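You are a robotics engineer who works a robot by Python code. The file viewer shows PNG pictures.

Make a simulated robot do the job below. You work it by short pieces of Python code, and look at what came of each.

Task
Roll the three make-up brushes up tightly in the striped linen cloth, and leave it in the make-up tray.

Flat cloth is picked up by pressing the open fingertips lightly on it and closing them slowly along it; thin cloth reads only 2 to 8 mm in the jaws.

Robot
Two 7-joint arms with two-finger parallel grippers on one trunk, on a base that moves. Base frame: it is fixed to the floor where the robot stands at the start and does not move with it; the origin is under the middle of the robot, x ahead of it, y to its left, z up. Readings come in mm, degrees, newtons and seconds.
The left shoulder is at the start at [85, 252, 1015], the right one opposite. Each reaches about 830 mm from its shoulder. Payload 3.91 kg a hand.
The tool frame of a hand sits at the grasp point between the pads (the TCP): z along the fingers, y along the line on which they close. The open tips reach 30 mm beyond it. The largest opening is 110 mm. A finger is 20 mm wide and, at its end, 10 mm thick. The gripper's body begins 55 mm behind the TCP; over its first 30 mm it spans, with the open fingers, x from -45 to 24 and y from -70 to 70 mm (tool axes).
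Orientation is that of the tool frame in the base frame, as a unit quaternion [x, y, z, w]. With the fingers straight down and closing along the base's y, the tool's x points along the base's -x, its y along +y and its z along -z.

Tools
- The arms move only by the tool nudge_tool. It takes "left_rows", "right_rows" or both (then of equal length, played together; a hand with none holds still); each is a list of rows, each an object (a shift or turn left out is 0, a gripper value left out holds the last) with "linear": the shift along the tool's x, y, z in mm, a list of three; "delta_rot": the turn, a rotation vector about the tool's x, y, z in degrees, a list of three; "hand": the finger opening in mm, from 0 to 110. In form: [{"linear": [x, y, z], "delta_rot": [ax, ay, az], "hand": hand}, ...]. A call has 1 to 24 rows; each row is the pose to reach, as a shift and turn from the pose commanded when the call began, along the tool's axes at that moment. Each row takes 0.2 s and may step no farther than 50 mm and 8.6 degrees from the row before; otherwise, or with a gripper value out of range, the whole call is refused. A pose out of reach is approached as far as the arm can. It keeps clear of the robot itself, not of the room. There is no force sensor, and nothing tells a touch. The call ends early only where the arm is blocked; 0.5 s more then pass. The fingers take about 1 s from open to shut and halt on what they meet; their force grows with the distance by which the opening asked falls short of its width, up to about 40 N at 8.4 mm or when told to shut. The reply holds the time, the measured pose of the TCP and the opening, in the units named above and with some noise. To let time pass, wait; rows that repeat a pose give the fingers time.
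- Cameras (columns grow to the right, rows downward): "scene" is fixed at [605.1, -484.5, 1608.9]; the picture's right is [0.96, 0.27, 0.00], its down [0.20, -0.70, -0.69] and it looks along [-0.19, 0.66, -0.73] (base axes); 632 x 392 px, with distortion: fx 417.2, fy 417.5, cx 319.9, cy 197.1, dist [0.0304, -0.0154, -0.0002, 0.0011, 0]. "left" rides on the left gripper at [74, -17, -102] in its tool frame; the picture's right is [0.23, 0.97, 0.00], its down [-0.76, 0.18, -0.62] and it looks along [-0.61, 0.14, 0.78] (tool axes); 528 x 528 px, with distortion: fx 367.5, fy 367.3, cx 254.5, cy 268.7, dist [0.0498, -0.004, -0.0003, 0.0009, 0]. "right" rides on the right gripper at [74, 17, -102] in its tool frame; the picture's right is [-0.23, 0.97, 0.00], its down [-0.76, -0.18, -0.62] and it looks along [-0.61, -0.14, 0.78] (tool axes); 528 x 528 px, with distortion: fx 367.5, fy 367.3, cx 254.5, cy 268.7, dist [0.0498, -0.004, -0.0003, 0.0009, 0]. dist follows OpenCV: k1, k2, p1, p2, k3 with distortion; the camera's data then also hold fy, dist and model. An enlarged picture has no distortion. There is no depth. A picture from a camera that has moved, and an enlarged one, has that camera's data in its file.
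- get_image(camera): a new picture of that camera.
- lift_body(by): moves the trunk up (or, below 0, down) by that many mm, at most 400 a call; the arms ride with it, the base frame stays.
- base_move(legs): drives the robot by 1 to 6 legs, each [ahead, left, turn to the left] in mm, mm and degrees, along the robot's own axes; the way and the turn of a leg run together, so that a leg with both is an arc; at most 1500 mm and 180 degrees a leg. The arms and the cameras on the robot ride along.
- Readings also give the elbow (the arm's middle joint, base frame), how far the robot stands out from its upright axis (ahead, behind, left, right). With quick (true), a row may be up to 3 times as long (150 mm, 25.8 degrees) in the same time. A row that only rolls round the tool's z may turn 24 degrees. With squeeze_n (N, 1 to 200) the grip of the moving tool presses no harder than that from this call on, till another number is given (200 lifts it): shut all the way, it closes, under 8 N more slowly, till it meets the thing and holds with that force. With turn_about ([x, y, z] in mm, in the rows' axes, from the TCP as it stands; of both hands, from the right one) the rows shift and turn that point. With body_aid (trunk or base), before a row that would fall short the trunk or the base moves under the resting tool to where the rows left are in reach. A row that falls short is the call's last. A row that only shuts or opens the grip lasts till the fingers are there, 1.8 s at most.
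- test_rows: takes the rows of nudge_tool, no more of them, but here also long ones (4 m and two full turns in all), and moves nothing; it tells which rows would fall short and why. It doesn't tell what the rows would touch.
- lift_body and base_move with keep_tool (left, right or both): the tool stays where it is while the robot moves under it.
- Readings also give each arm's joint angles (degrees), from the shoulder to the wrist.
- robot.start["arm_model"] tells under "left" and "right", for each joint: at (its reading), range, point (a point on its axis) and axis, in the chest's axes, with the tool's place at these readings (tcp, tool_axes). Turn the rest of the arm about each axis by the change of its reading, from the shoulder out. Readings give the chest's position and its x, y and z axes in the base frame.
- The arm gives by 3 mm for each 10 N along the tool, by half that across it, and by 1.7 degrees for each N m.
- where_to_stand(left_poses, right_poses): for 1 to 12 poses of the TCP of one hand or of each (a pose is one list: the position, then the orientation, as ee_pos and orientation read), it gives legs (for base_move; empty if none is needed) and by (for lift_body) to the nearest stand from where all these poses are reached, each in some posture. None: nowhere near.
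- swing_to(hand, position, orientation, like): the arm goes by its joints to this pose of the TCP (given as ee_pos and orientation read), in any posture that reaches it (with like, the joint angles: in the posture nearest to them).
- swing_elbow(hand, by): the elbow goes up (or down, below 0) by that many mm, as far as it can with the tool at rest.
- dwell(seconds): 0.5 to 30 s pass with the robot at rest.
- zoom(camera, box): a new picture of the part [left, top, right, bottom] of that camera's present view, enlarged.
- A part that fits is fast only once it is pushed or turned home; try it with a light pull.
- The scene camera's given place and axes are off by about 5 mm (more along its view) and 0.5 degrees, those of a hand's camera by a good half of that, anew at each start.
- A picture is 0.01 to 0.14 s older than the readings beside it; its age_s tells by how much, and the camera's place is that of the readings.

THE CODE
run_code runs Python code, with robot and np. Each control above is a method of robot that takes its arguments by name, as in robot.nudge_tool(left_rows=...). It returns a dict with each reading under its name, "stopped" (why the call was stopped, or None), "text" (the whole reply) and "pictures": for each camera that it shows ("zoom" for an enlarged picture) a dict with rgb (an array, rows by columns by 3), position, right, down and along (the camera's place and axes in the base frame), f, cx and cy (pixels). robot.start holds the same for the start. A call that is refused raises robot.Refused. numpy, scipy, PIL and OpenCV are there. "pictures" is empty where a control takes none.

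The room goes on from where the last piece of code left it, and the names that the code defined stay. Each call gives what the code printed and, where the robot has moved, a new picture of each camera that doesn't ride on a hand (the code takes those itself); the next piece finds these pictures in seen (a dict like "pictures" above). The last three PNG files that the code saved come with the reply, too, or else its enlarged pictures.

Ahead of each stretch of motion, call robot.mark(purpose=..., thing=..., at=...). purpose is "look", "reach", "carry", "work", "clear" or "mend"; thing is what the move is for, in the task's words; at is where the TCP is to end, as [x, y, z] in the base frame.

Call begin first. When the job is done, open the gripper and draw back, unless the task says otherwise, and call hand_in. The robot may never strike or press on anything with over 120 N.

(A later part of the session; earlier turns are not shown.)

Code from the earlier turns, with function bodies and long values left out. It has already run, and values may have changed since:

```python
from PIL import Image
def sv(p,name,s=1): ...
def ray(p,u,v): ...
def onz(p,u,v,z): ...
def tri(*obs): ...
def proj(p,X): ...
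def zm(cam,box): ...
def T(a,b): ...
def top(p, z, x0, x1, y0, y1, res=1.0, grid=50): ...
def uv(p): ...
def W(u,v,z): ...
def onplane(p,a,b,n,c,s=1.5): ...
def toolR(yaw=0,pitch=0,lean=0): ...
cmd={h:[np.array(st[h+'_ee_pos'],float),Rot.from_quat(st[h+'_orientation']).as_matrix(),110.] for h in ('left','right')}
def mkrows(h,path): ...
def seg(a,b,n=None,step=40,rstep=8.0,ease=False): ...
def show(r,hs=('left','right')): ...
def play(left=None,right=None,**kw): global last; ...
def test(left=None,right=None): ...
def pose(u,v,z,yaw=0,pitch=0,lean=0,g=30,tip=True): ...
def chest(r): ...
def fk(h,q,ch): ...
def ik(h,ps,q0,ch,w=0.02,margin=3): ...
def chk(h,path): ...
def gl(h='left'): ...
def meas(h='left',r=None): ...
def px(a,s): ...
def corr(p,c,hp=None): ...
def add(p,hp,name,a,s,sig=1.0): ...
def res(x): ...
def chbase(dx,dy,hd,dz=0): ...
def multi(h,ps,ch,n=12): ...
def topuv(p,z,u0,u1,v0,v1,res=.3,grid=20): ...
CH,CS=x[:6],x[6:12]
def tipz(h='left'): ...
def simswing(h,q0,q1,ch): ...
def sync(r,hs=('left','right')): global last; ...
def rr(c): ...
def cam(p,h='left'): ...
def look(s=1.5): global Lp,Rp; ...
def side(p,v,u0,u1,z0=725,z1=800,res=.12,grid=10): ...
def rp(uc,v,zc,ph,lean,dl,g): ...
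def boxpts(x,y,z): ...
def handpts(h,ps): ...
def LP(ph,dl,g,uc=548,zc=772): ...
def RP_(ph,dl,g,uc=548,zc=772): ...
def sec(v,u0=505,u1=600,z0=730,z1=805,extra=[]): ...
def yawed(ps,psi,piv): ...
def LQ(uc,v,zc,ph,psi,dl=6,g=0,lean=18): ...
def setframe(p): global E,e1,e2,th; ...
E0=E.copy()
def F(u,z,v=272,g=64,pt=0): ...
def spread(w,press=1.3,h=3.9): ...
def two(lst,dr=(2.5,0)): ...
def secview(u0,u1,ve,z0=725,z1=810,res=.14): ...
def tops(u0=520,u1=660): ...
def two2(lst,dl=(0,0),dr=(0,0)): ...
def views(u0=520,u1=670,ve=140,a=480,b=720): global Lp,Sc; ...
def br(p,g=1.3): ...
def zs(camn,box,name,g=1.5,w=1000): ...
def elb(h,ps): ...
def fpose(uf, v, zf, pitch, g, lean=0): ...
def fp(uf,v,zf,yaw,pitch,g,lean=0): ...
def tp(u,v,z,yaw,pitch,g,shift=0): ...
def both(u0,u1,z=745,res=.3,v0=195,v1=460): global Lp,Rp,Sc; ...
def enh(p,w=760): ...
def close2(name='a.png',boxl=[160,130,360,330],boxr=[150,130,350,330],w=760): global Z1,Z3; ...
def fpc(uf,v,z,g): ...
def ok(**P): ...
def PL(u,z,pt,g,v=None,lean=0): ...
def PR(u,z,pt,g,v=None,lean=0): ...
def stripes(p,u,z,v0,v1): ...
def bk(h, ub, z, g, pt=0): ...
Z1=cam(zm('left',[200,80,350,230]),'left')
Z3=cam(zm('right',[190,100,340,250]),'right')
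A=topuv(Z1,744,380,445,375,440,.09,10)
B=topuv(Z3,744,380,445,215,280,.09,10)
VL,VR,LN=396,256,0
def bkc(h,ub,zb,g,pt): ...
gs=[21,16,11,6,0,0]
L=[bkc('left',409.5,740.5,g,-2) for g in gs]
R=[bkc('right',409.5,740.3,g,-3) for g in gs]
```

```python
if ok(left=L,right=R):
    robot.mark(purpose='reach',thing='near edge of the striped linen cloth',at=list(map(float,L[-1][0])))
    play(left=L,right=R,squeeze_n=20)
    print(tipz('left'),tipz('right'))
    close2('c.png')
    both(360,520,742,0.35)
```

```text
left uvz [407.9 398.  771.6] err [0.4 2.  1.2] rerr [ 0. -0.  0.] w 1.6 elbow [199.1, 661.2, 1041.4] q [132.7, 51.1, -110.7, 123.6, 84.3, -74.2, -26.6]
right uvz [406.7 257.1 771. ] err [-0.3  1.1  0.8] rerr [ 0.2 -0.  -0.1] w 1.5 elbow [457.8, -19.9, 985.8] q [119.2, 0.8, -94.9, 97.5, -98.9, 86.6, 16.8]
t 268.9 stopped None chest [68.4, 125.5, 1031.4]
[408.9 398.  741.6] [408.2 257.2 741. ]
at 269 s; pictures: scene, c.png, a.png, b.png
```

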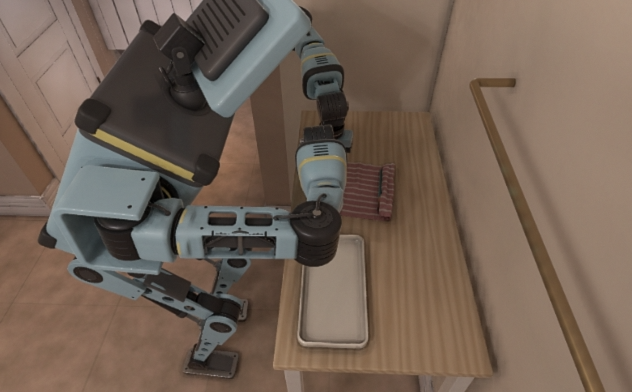

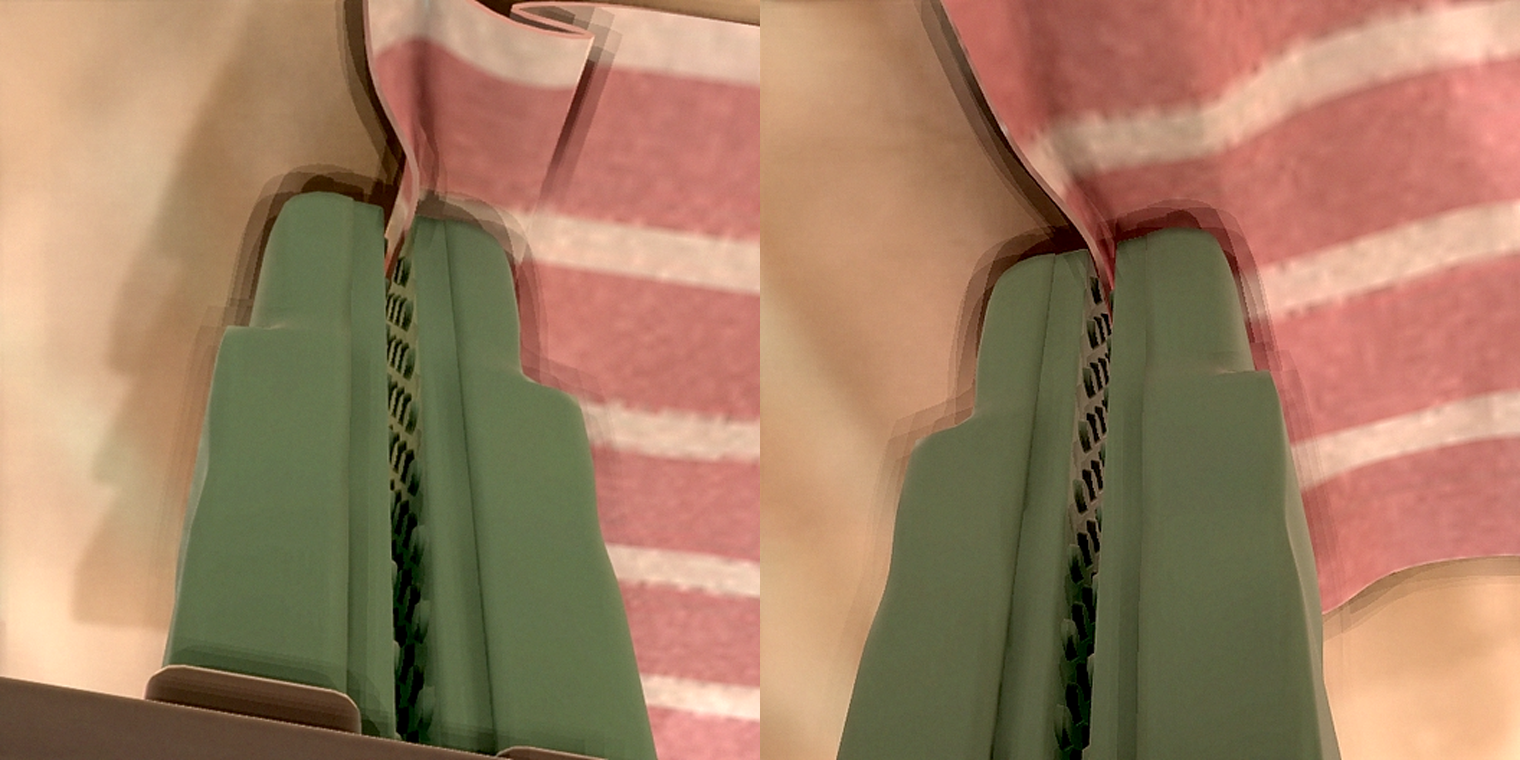

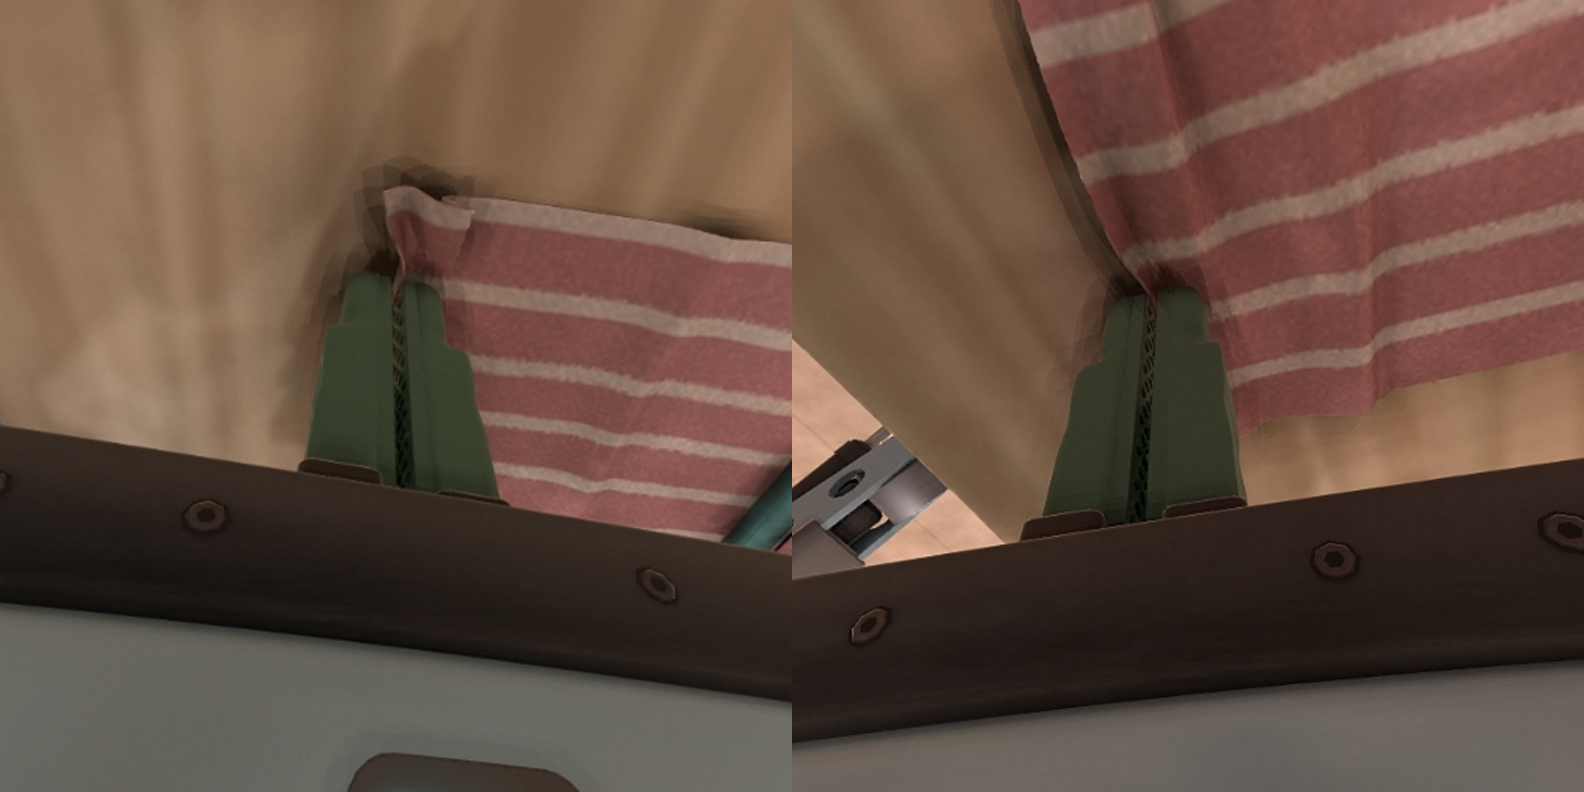

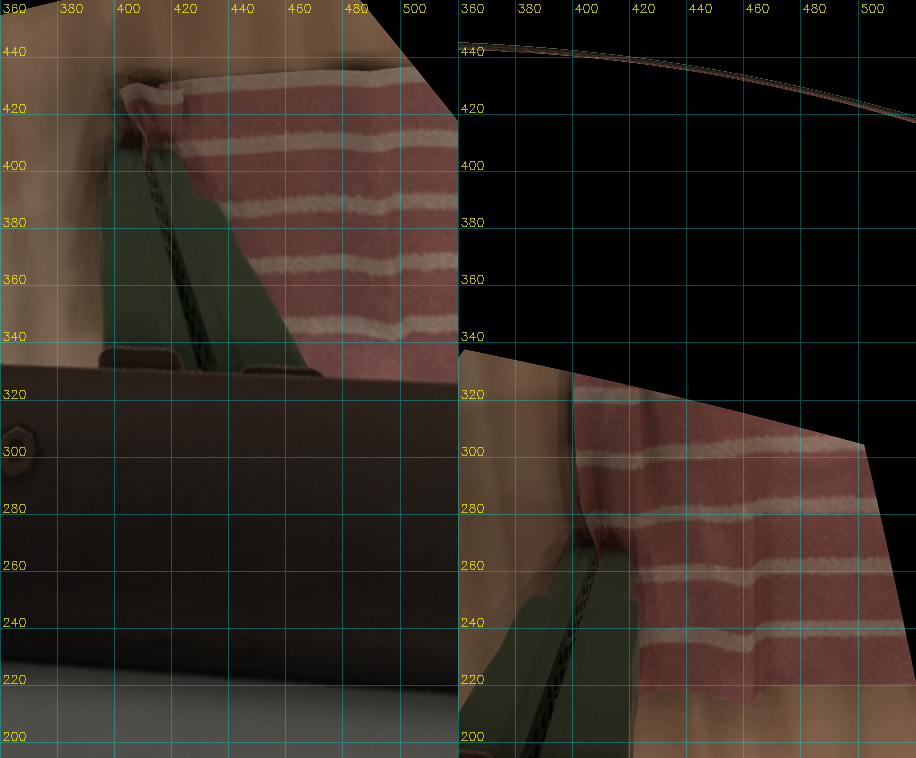

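```python
wayR=[(411,757,-3),(421,783,-3),(440,815,-4),(472,850,-6),(514,875,-9),(560,885,-13),(606,878,-17),(646,854,-21),(674,820,-25),(688,790,-28),(693,772,-30)]
wayL=[(411,757,-2),(421,782,-3),(440,813,-4),(472,846,-6),(514,870,-9),(558,880,-13),(602,873,-17),(641,850,-21),(668,818,-25),(682,789,-28),(687,772,-30)]
L=[PL(u,z,p,0) for u,z,p in wayL]; R=[PR(u,z,p,0) for u,z,p in wayR]
print(chk('left',L),chk('right',R))
print(ok(left=L,right=R))
for ps in L[6:]:
    pts=np.array([ps[0]+ps[1]@np.array([x,y,z]) for x in (-45,100) for y in (-70,70) for z in (-55,-130)])
    o=pts@E0
    print(o[:,0].max().round(),o[:,1].max().round(),o[:,2].min().round())
```

```text
(11, [np.float64(46.92359101882082), np.float64(4.000000000000003)]) (11, [np.float64(47.43852211879259), np.float64(4.000000000000003)])
True
720.0 404.0 934.0
752.0 398.0 904.0
771.0 395.0 865.0
779.0 394.0 831.0
781.0 394.0 811.0
at 269 s; pictures: scene
```

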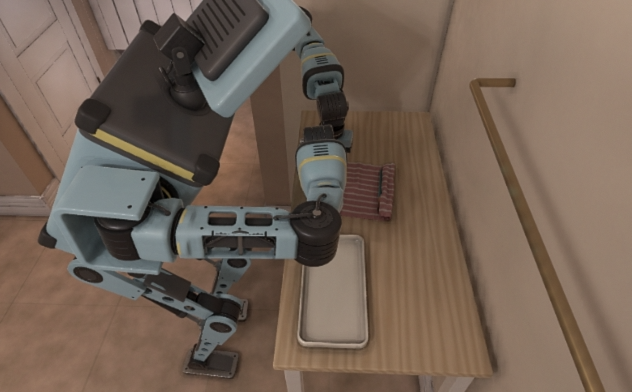

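```python
Sx=corr(robot.get_image(camera='scene')['pictures']['scene'],CS)
def rayp(p,x,y):
    d=p['along']+p['right']*(x-p['cx'])/p['f']+p['down']*(y-p['cy'])/p['f']; return np.array(p['position'])@E0,np.array(d)@E0
o,d=rayp(Sx,515,82); t=(822-o[0])/d[0]; b=o+t*d; print('bracket on wall',b)
o,d=rayp(Sx,473,82); t=(b[2]-o[2])/d[2]; print('rail corner',o+t*d)
for h,P_ in (('left',L),('right',R)):
    for ps in P_[4:]:
        w=(ps[0]-230*ps[1][:,2])@E0; print(h,w.round())
```

```text
bracket on wall [ 822.   119.9 1168.8]
rail corner [ 740.9  117.2 1168.8]
left [ 535.  308. 1127.]
left [ 561.  303. 1133.]
left [ 587.  299. 1122.]
left [ 608.  295. 1093.]
left [ 618.  293. 1054.]
left [ 620.  293. 1019.]
left [617. 293. 997.]
right [ 511.  170. 1132.]
right [ 538.  165. 1138.]
right [ 566.  160. 1127.]
right [ 589.  156. 1097.]
right [ 600.  154. 1056.]
right [ 602.  154. 1020.]
right [599. 154. 997.]
at 269 s; pictures: none, as the robot has not moved
```

```python
robot.mark(purpose='work',thing='wind the cloth round the three brushes',at=list(map(float,L[-1][0])))
# denser rows for a calm, even pace
def dens(h,P_,step=30):
    out=[];a=cmd[h]
    for b in P_:
        out.append(a if False else None); out.pop()
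        out+=seg(a,b,2); a=b
    return out
Ld,Rd=dens('left',L),dens('right',R)
play(left=Ld,right=Rd)
print(tipz('left'),tipz('right'))
both(540,720,762,0.4)
zs('scene',[345,140,440,235],'c.png',1.5,900)
```

```text
left uvz [672.1 398.7 797.8] err [ 0.1  2.7 -0.2] rerr [-0.2  0.2 -0.2] w 1.7 elbow [293.1, 583.7, 1031.5] q [128.2, 30.4, -105.7, 79.7, 73.2, -54.9, -41.8]
right uvz [677.7 256.1 796.4] err [-0.3  0.1 -1.6] rerr [-0.   0.2 -0.1] w 1.6 elbow [451.4, 2.8, 1007.2] q [123.2, -3.9, -99.7, 56.7, -115.3, 72.4, -13.3]
t 273.7 stopped None chest [68.8, 125.6, 1031.1]
[687.  398.6 771.8] [692.6 256.1 770.4]
at 274 s; pictures: scene, a.png, b.png, c.png
```

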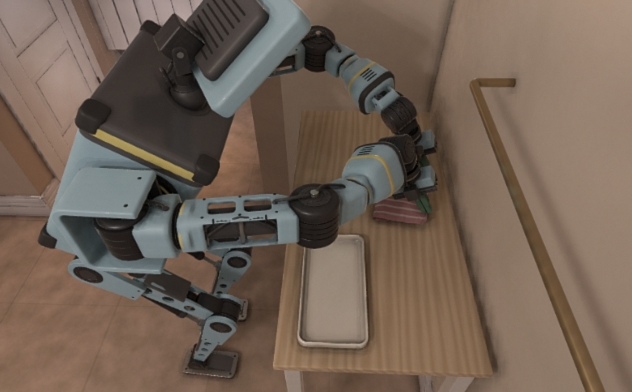

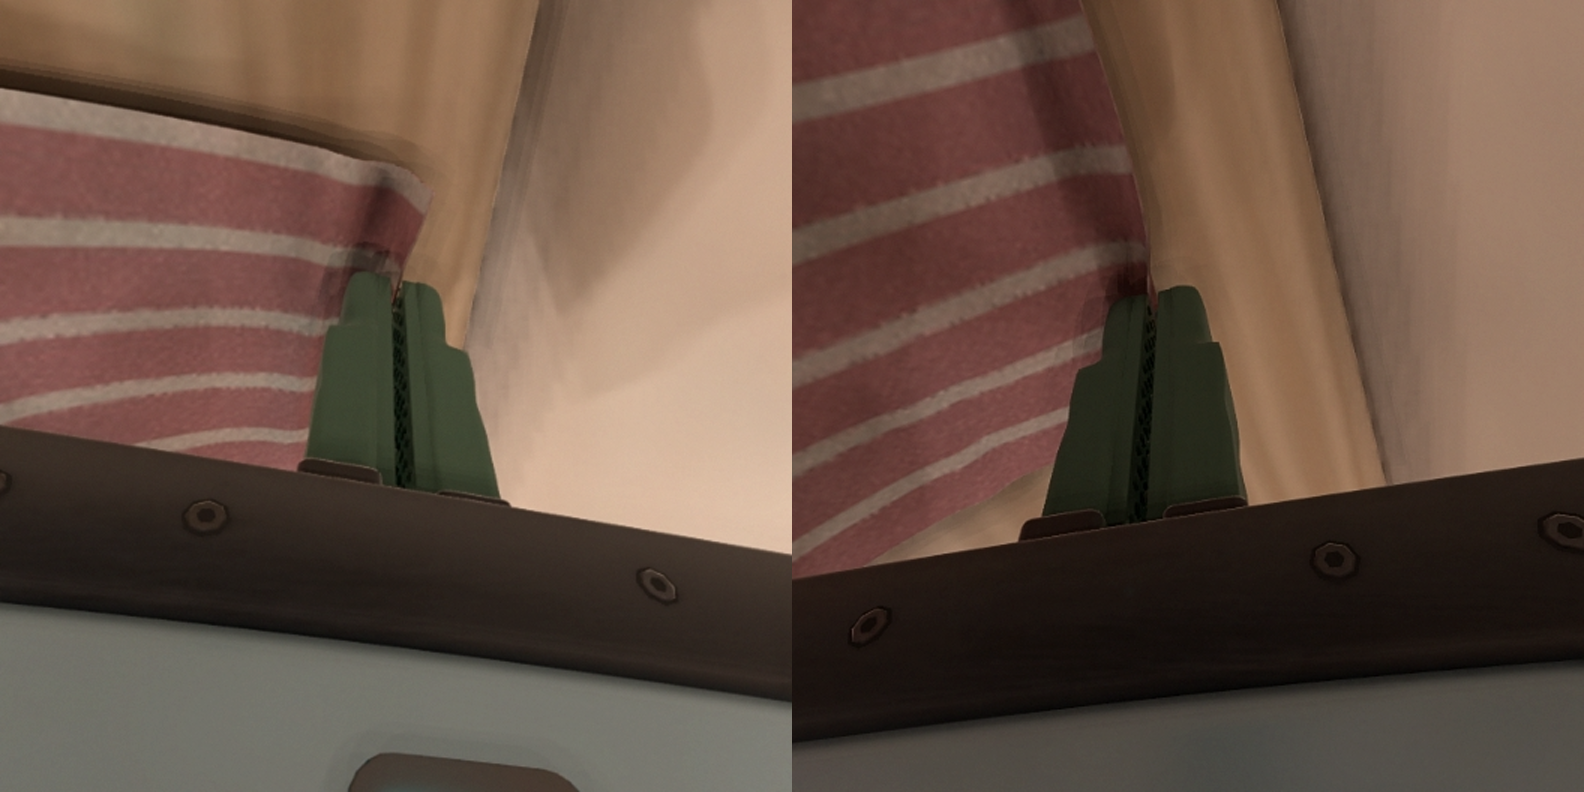

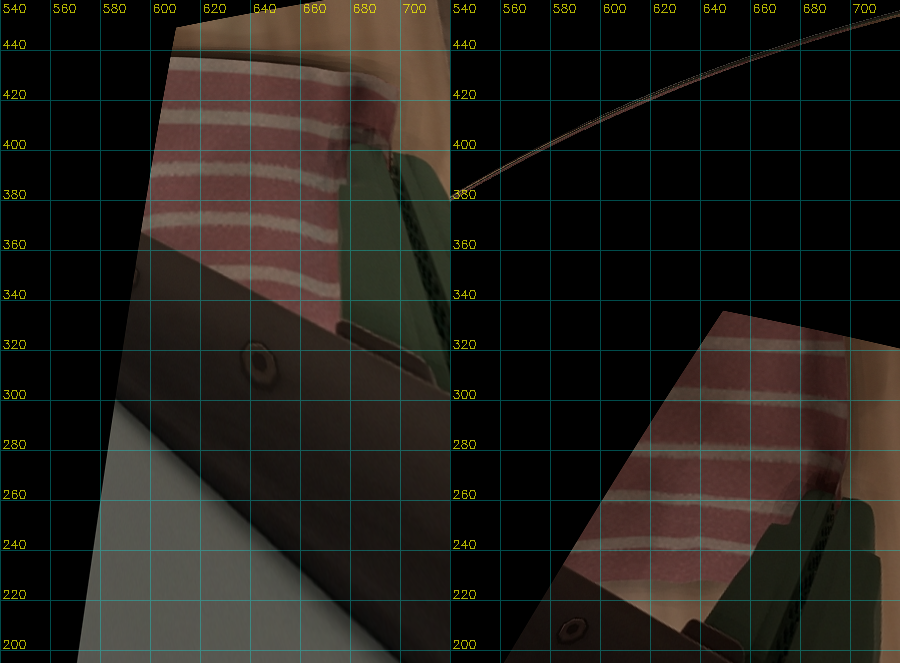

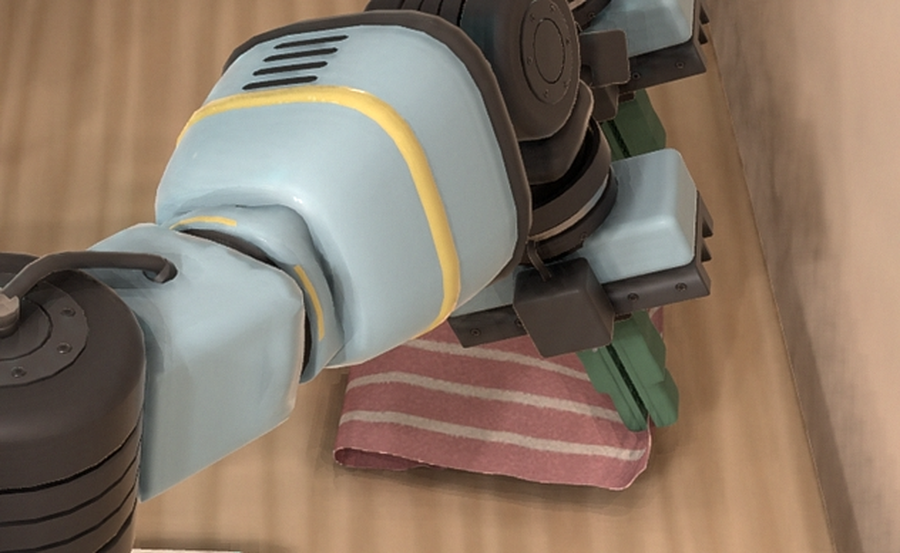

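```python
Image.fromarray(br({'rgb':secview(530,720,226,z1=810,res=.14)},1.5)).save('c.png')
zs('scene',[368,195,412,228],'b.png',1.8,1000)
```

```text
at 274 s; pictures: c.png, b.png
```

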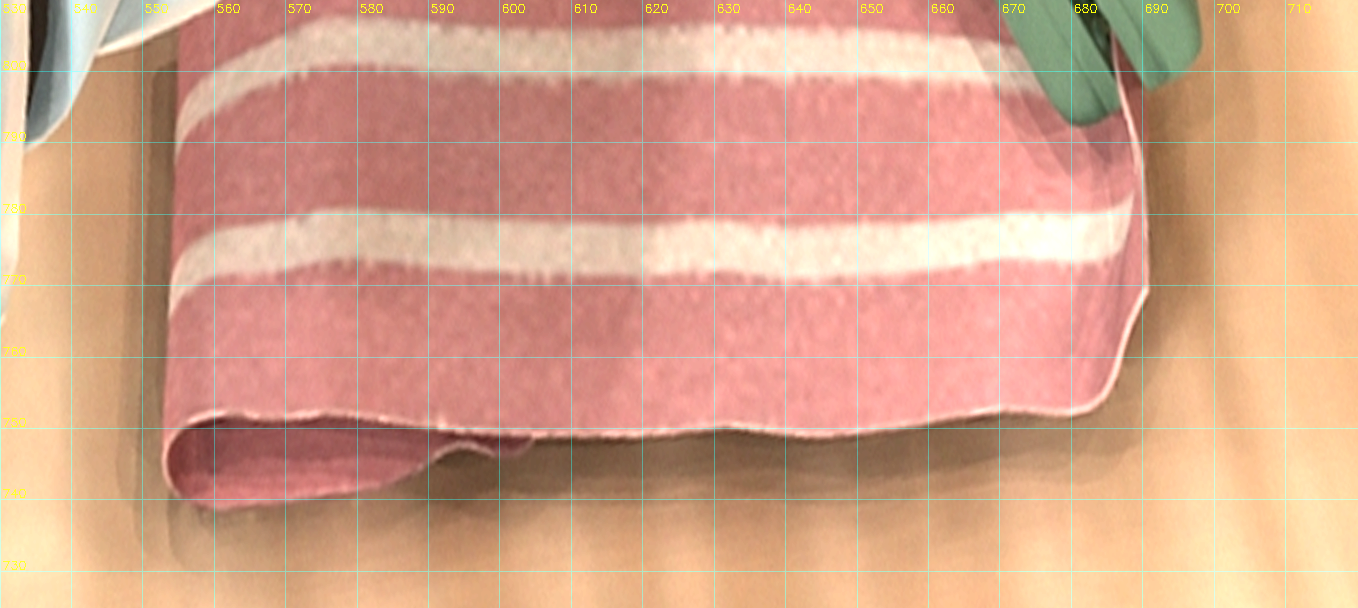

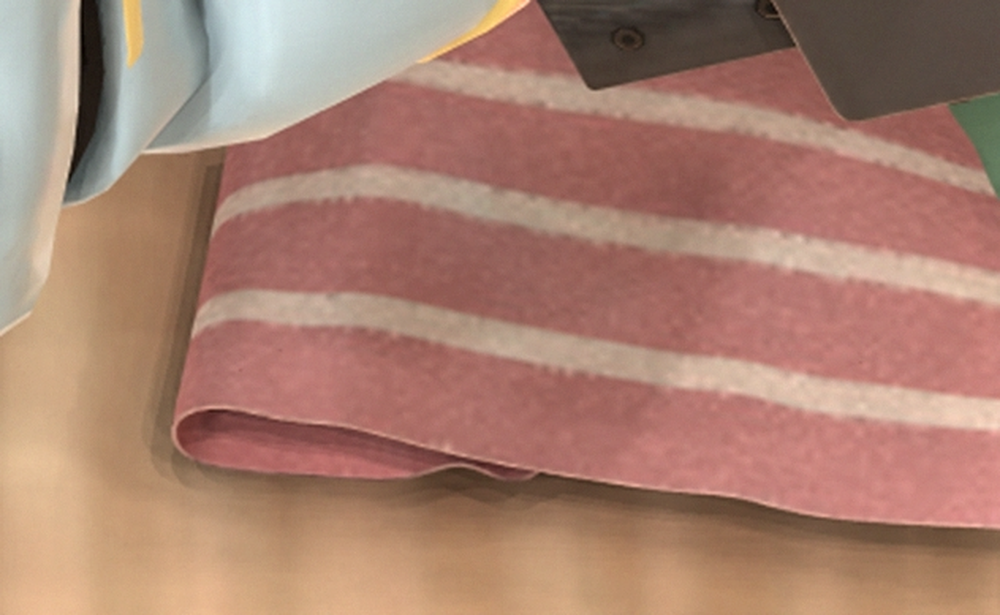

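```python
L=[PL(694,766,-31,0,398),PL(701,759,-32,0,400),PL(706,753,-33,0,402)]
R=[PR(698,766,-31,0,258),PR(703,759,-32,0,260),PR(707,753,-33,0,262)]
if ok(left=L,right=R):
    robot.mark(purpose='work',thing='pull the cloth snug round the three brushes',at=list(map(float,L[-1][0])))
    play(left=L,right=R)
    print(tipz('left'),tipz('right'))
    both(540,720,755,0.4)
    Image.fromarray(br({'rgb':secview(530,720,226,z1=810,res=.14)},1.5)).save('c.png')
```

```text
left uvz [688.3 404.8 778.9] err [-1.3  2.8  0.7] rerr [-0.2 -0.  -0.2] w 1.7 elbow [294.5, 577.2, 1018.1] q [125.2, 29.4, -105.6, 75.9, 69.7, -50.1, -41.8]
right uvz [690.7 261.7 779.2] err [ 0.  -0.3  1. ] rerr [-0.3 -0.2 -0. ] w 1.6 elbow [445.3, 19.3, 995.6] q [121.2, -6.5, -101.6, 51.9, -118.6, 68.9, -12.9]
t 275.0 stopped None chest [68.6, 125.6, 1031.2]
[704.7 404.7 753.8] [707.1 261.5 754.1]
at 275 s; pictures: scene, a.png, b.png, c.png
```

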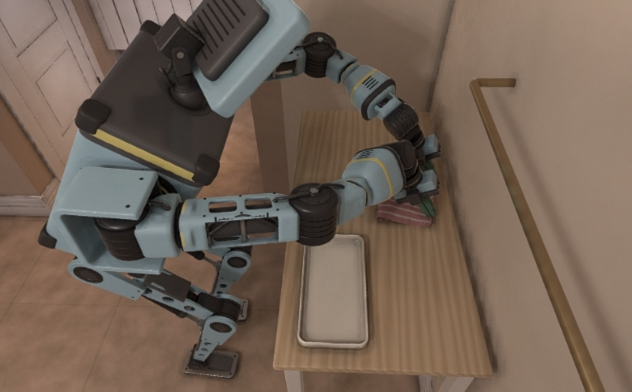

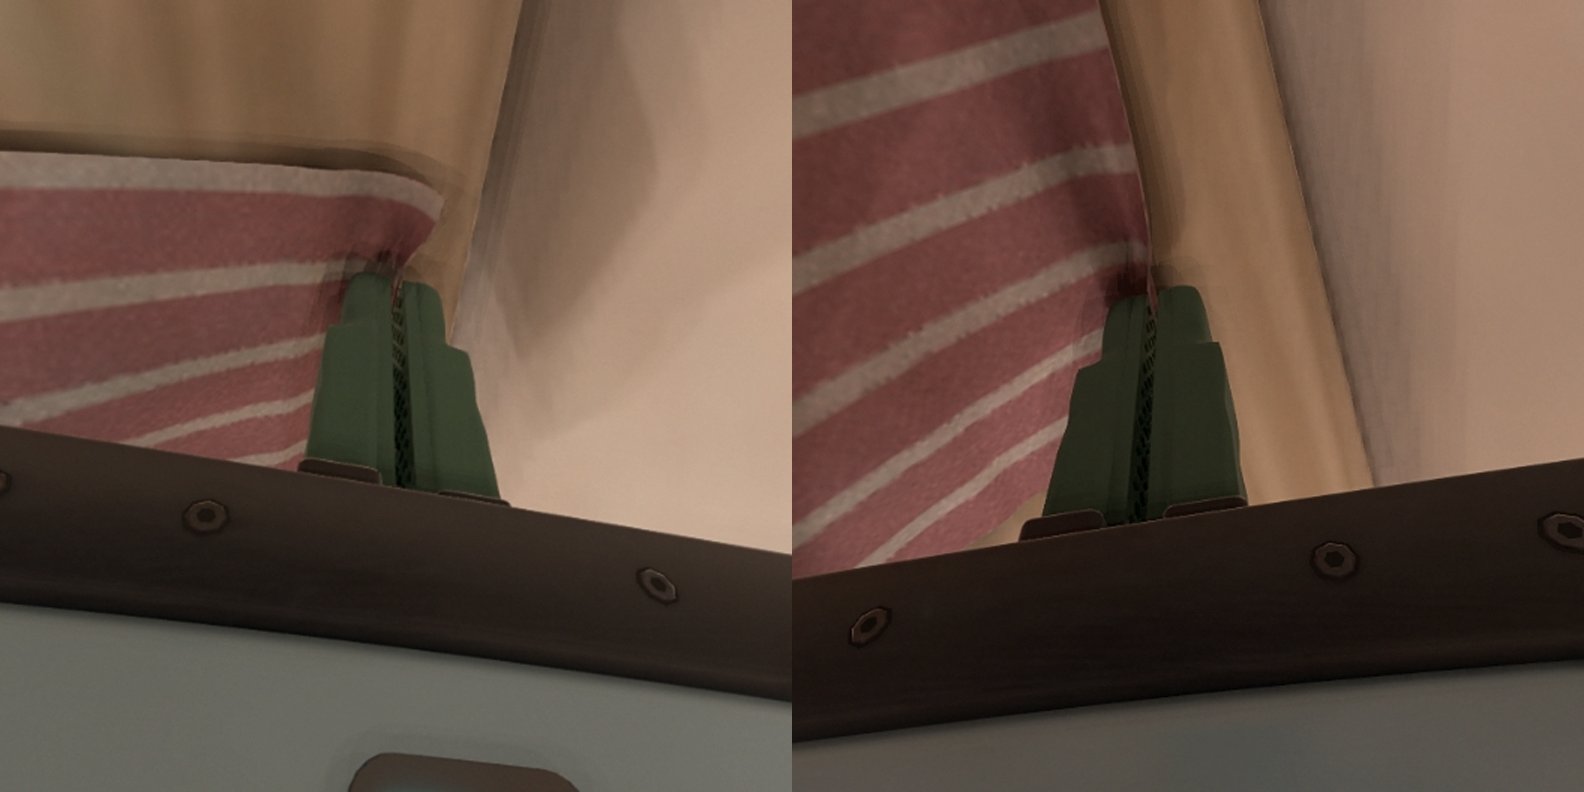

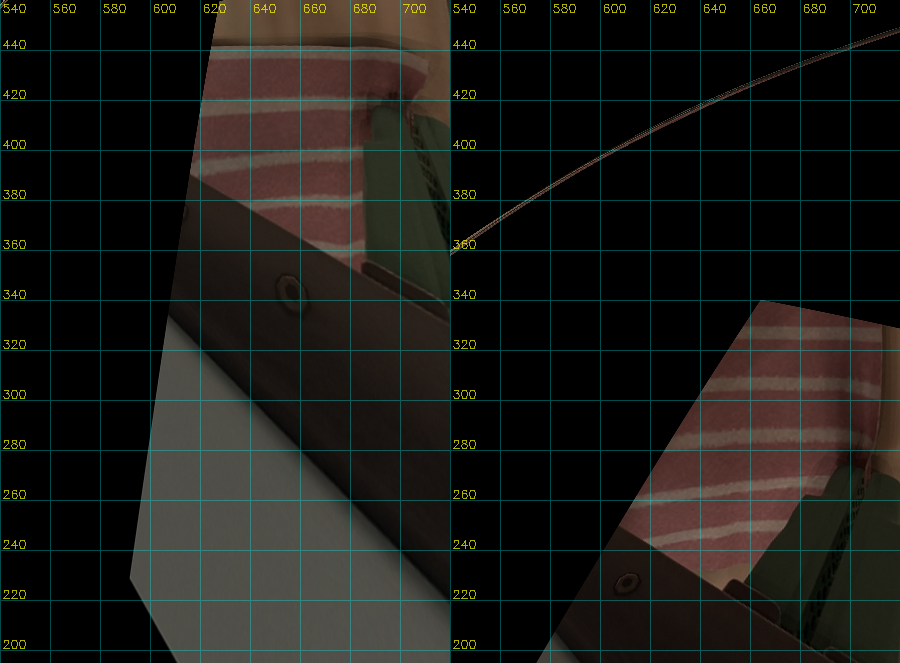

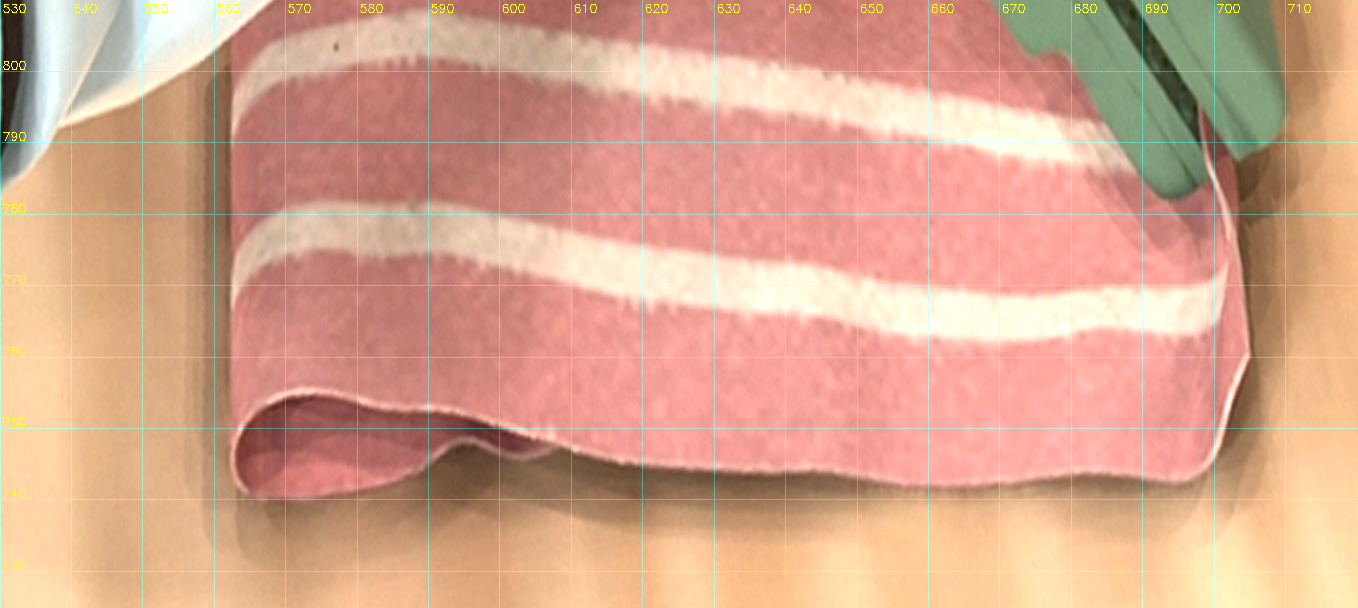

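```python
L=[PL(705,752,-33,14,402),PL(698,764,-32,16,402),PL(686,781,-29,20,400),PL(663,793,-25,28,396),PL(634,798,-20,38,391),PL(607,799,-15,48,386),PL(589,797,-10,56,383),PL(584,795,-8,58,383)]
R=[PR(706,752,-33,14,262),PR(699,764,-32,16,262),PR(687,781,-29,20,263,-2),PR(664,793,-25,28,265,-6),PR(636,798,-20,38,269,-11),PR(609,799,-15,48,273,-16),PR(592,797,-10,56,276,-19),PR(587,795,-8,58,277,-19)]
print(chk('left',L),chk('right',R))
if ok(left=L,right=R):
    robot.mark(purpose='reach',thing='the half-rolled cloth with the brushes',at=list(map(float,L[-1][0])))
    play(left=L,right=R)
    print(tipz('left'),tipz('right'))
    both(520,700,755,0.35)
    Image.fromarray(br({'rgb':secview(530,720,226,z1=810,res=.14)},1.5)).save('c.png')
```

```text
(8, [np.float64(27.7060330527031), np.float64(5.0000000000000036)]) (8, [np.float64(26.11670435327591), np.float64(7.069945578430291)])
left uvz [579.9 385.3 822.5] err [ 0.1  2.3 -2.2] rerr [-0.1 -0.  -0.1] w 57.4 elbow [281.6, 594.6, 1053.6] q [134.5, 33.1, -104.9, 88.3, 92.8, -74.8, -44.9]
right uvz [582.7 267.5 822.7] err [-0.4  0.3 -0.4] rerr [ 0.   0.1 -0.1] w 57.7 elbow [468.9, -60.0, 990.6] q [120.6, 8.3, -86.2, 77.2, -98.5, 72.0, -12.7]
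t 277.4 stopped None chest [69.3, 125.7, 1027.5]
[584.1 385.2 792.8] [586.6 277.3 794.6]
at 277 s; pictures: scene, a.png, b.png, c.png
```

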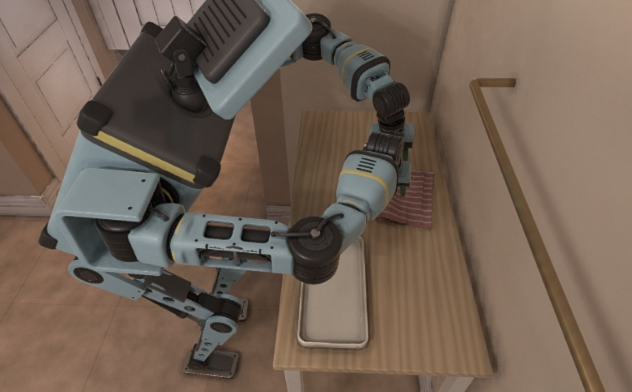

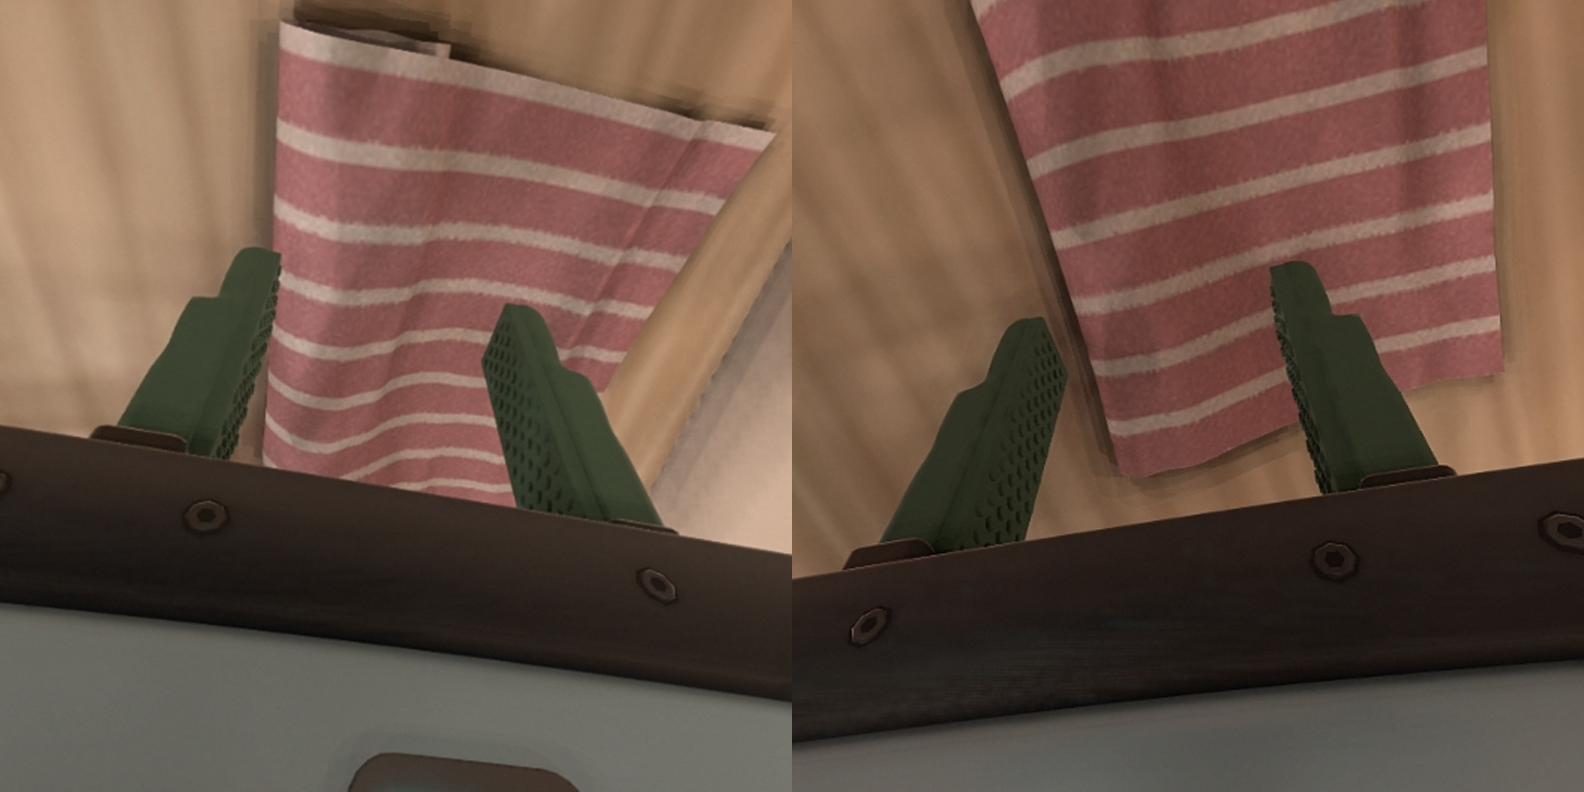

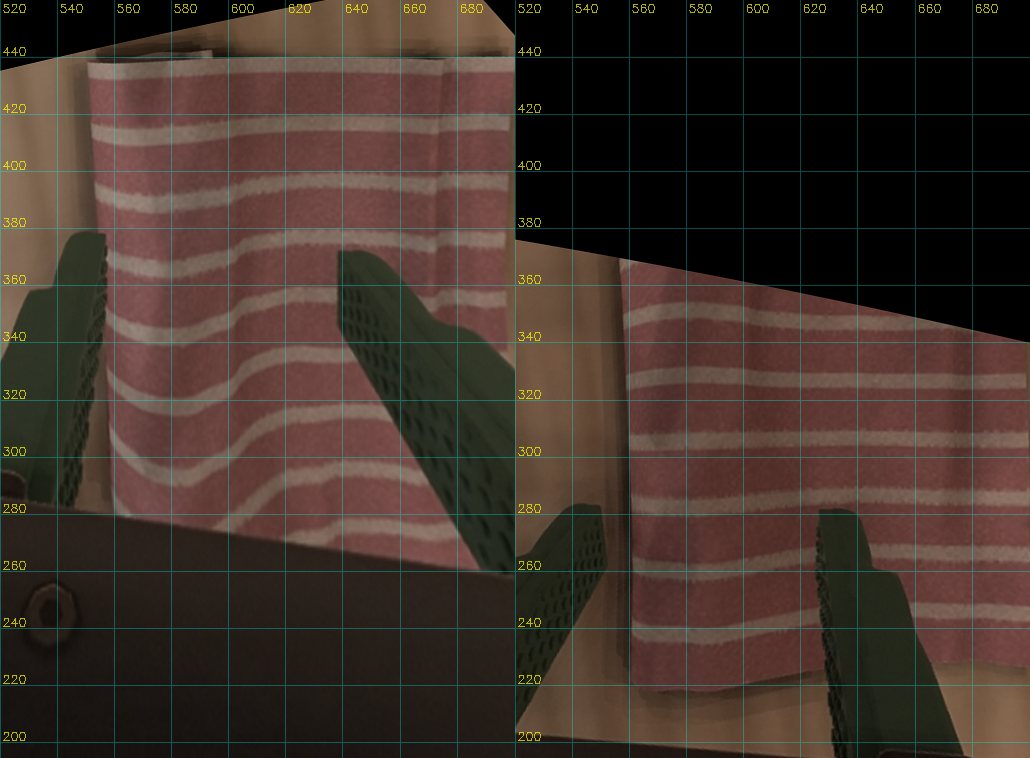

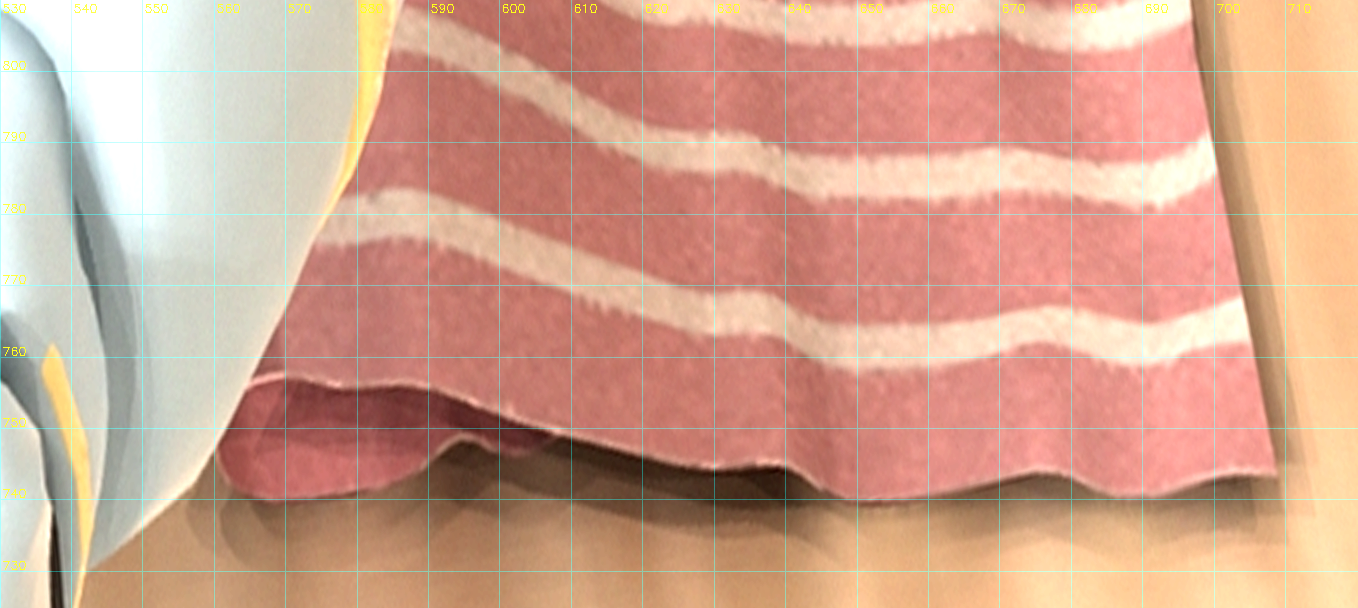

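```python
VL,VR,LN=383,277,-19
def fr(h,uf,zf,pt,g,gc=None):
    p=fp(uf,VL if h=='left' else VR,zf,0,pt,g,0 if h=='left' else LN)
    if gc is not None: p[2]=gc
    return p
L=[fr('left',551,772,-11,57),fr('left',549.5,754,-12,57),fr('left',549.5,743,-12,56),fr('left',551.5,742,-9,52),fr('left',554,742,-6,47),fr('left',557,742,-3,42),fr('left',560,742,0,37),fr('left',563,742,0,31),fr('left',565,742,0,27,18),fr('left',565,742,0,27,18)]
R=[fr('right',555,775,-11,57),fr('right',554.5,757.5,-12,57),fr('right',554.5,746.5,-12,56),fr('right',556.5,745.5,-9,52),fr('right',559,745.5,-6,47),fr('right',562,745.5,-3,42),fr('right',565,745.5,0,37),fr('right',568,745.5,0,31),fr('right',570,745.5,0,27,18),fr('right',570,745.5,0,27,18)]
print(chk('left',L),chk('right',R))
if ok(left=L,right=R):
    robot.mark(purpose='reach',thing='the half-rolled cloth with the brushes',at=list(map(float,L[-1][0])))
    play(left=L,right=R,squeeze_n=9)
    print(tipz('left'),tipz('right'))
    both(520,700,755,0.35)
    close2('c.png',[110,20,410,320],[110,20,410,320])
```

```text
(10, [np.float64(18.994591859601698), np.float64(3.0000000000000004)]) (10, [np.float64(17.14559351945516), np.float64(3.000000000000002)])
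left uvz [577.5 384.3 773. ] err [-1.   1.3  1. ] rerr [-0.3 -0.2 -0.1] w 28.2 elbow [295.4, 575.5, 1029.2] q [128.8, 29.0, -106.0, 80.0, 96.1, -76.5, -49.7]
right uvz [582.  267.  774.5] err [-1.5 -0.2  0.6] rerr [0.1 0.  0.3] w 25.8 elbow [467.8, -50.0, 962.7] q [115.1, 6.4, -85.9, 69.4, -93.9, 71.3, -19.2]
t 281.3 stopped None chest [68.5, 125.6, 1027.9]
[577.6 384.1 743. ] [582.  276.8 746.1]
at 286 s; pictures: scene, a.png, b.png, c.png
```

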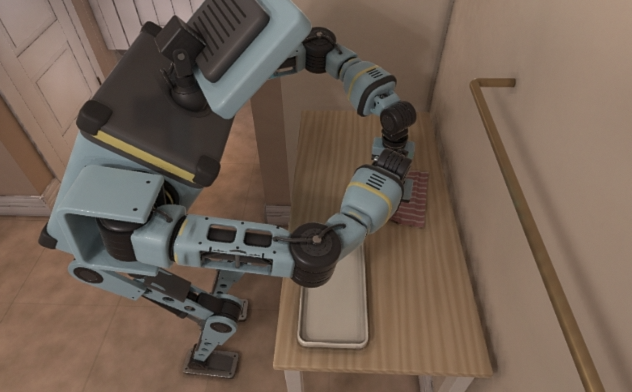

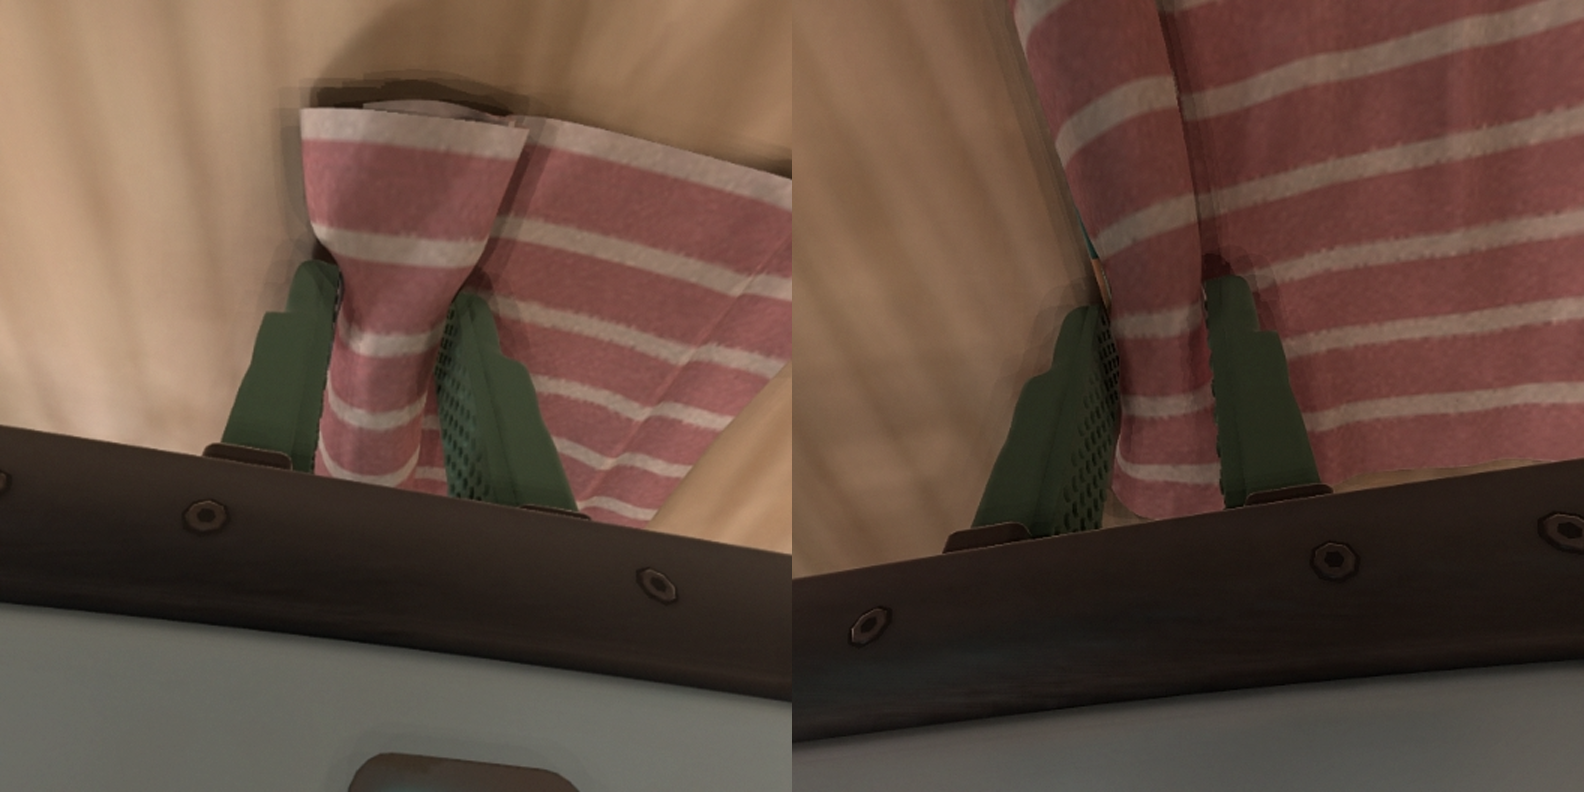

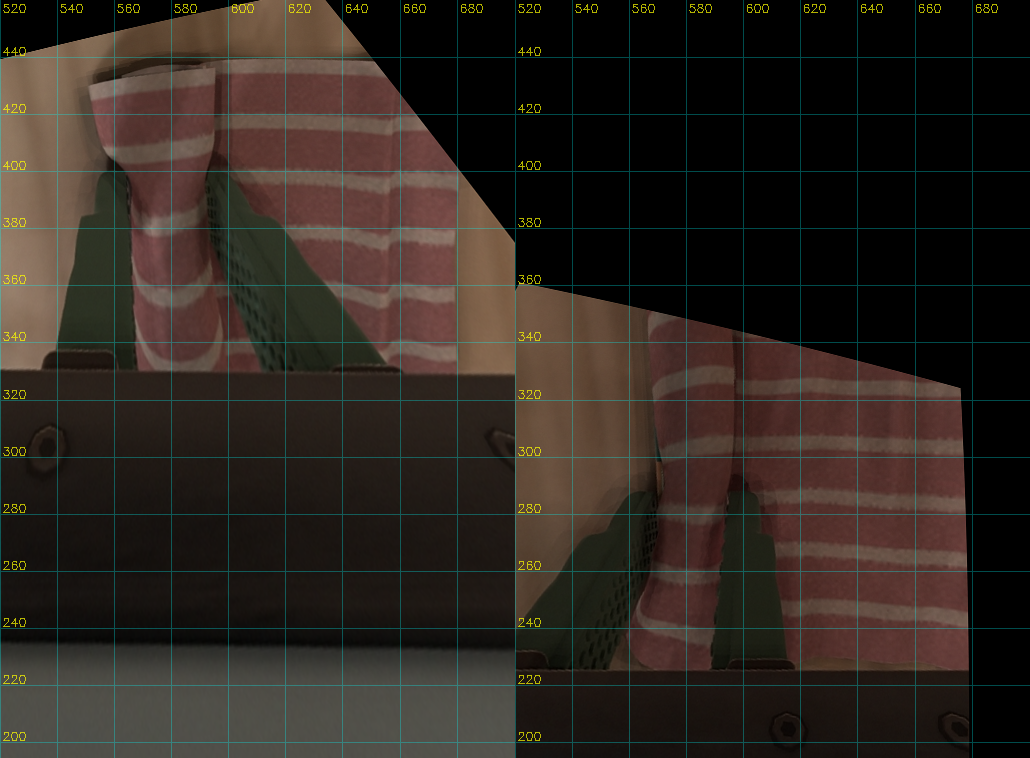

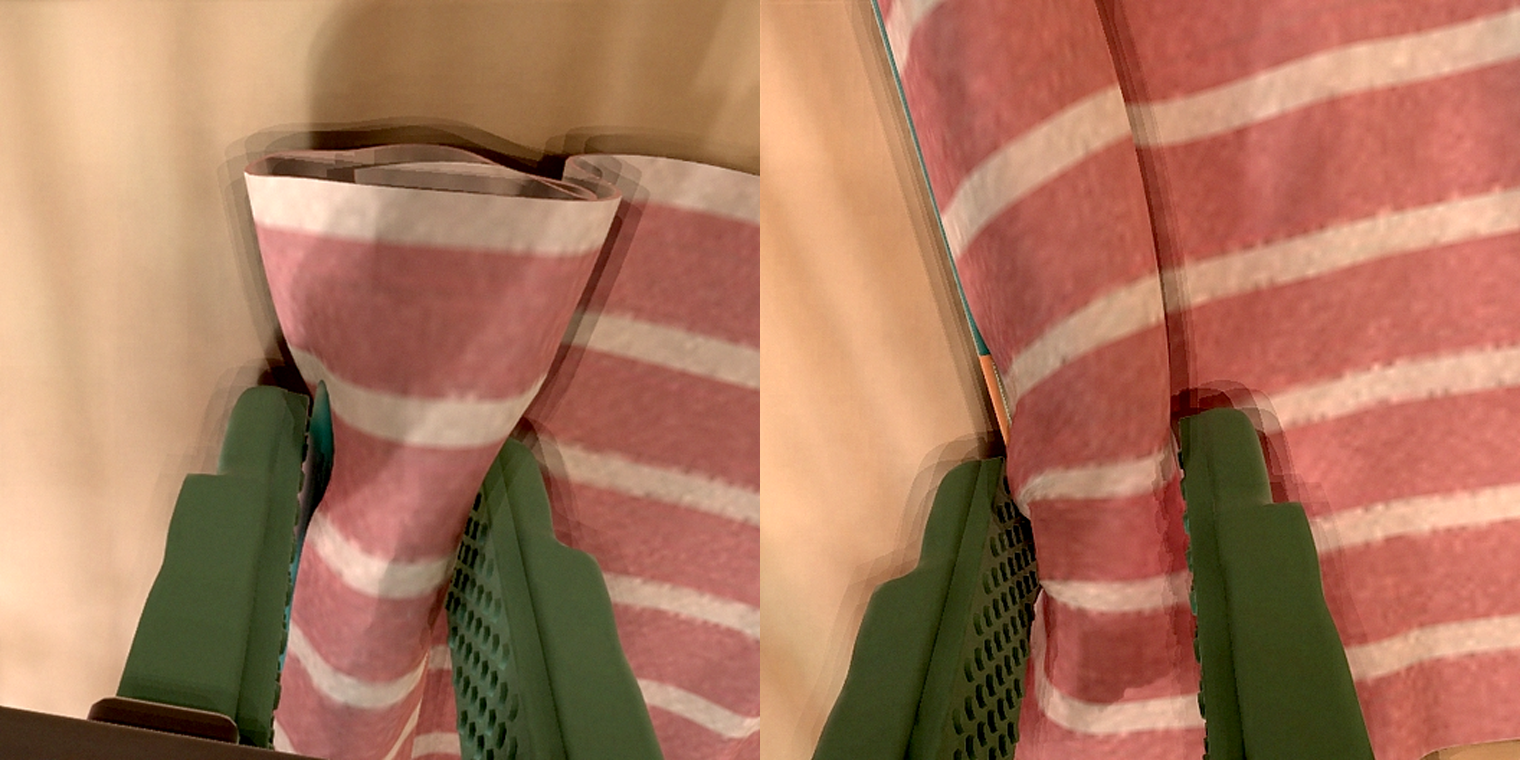

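```python
r=robot.get_image(camera='left'); print(r['text'][:900])
Z1=zm('left',[190,140,290,320]); Z3=zm('right',[150,20,250,220]); Z4=zm('right',[130,0,260,130])
Image.fromarray(np.hstack([enh(Z1,640),enh(Z3,640)])).save('a.png')
both(520,700,750,0.35)
```

```text
taken
at 292 s; pictures: a.png, b.png
```

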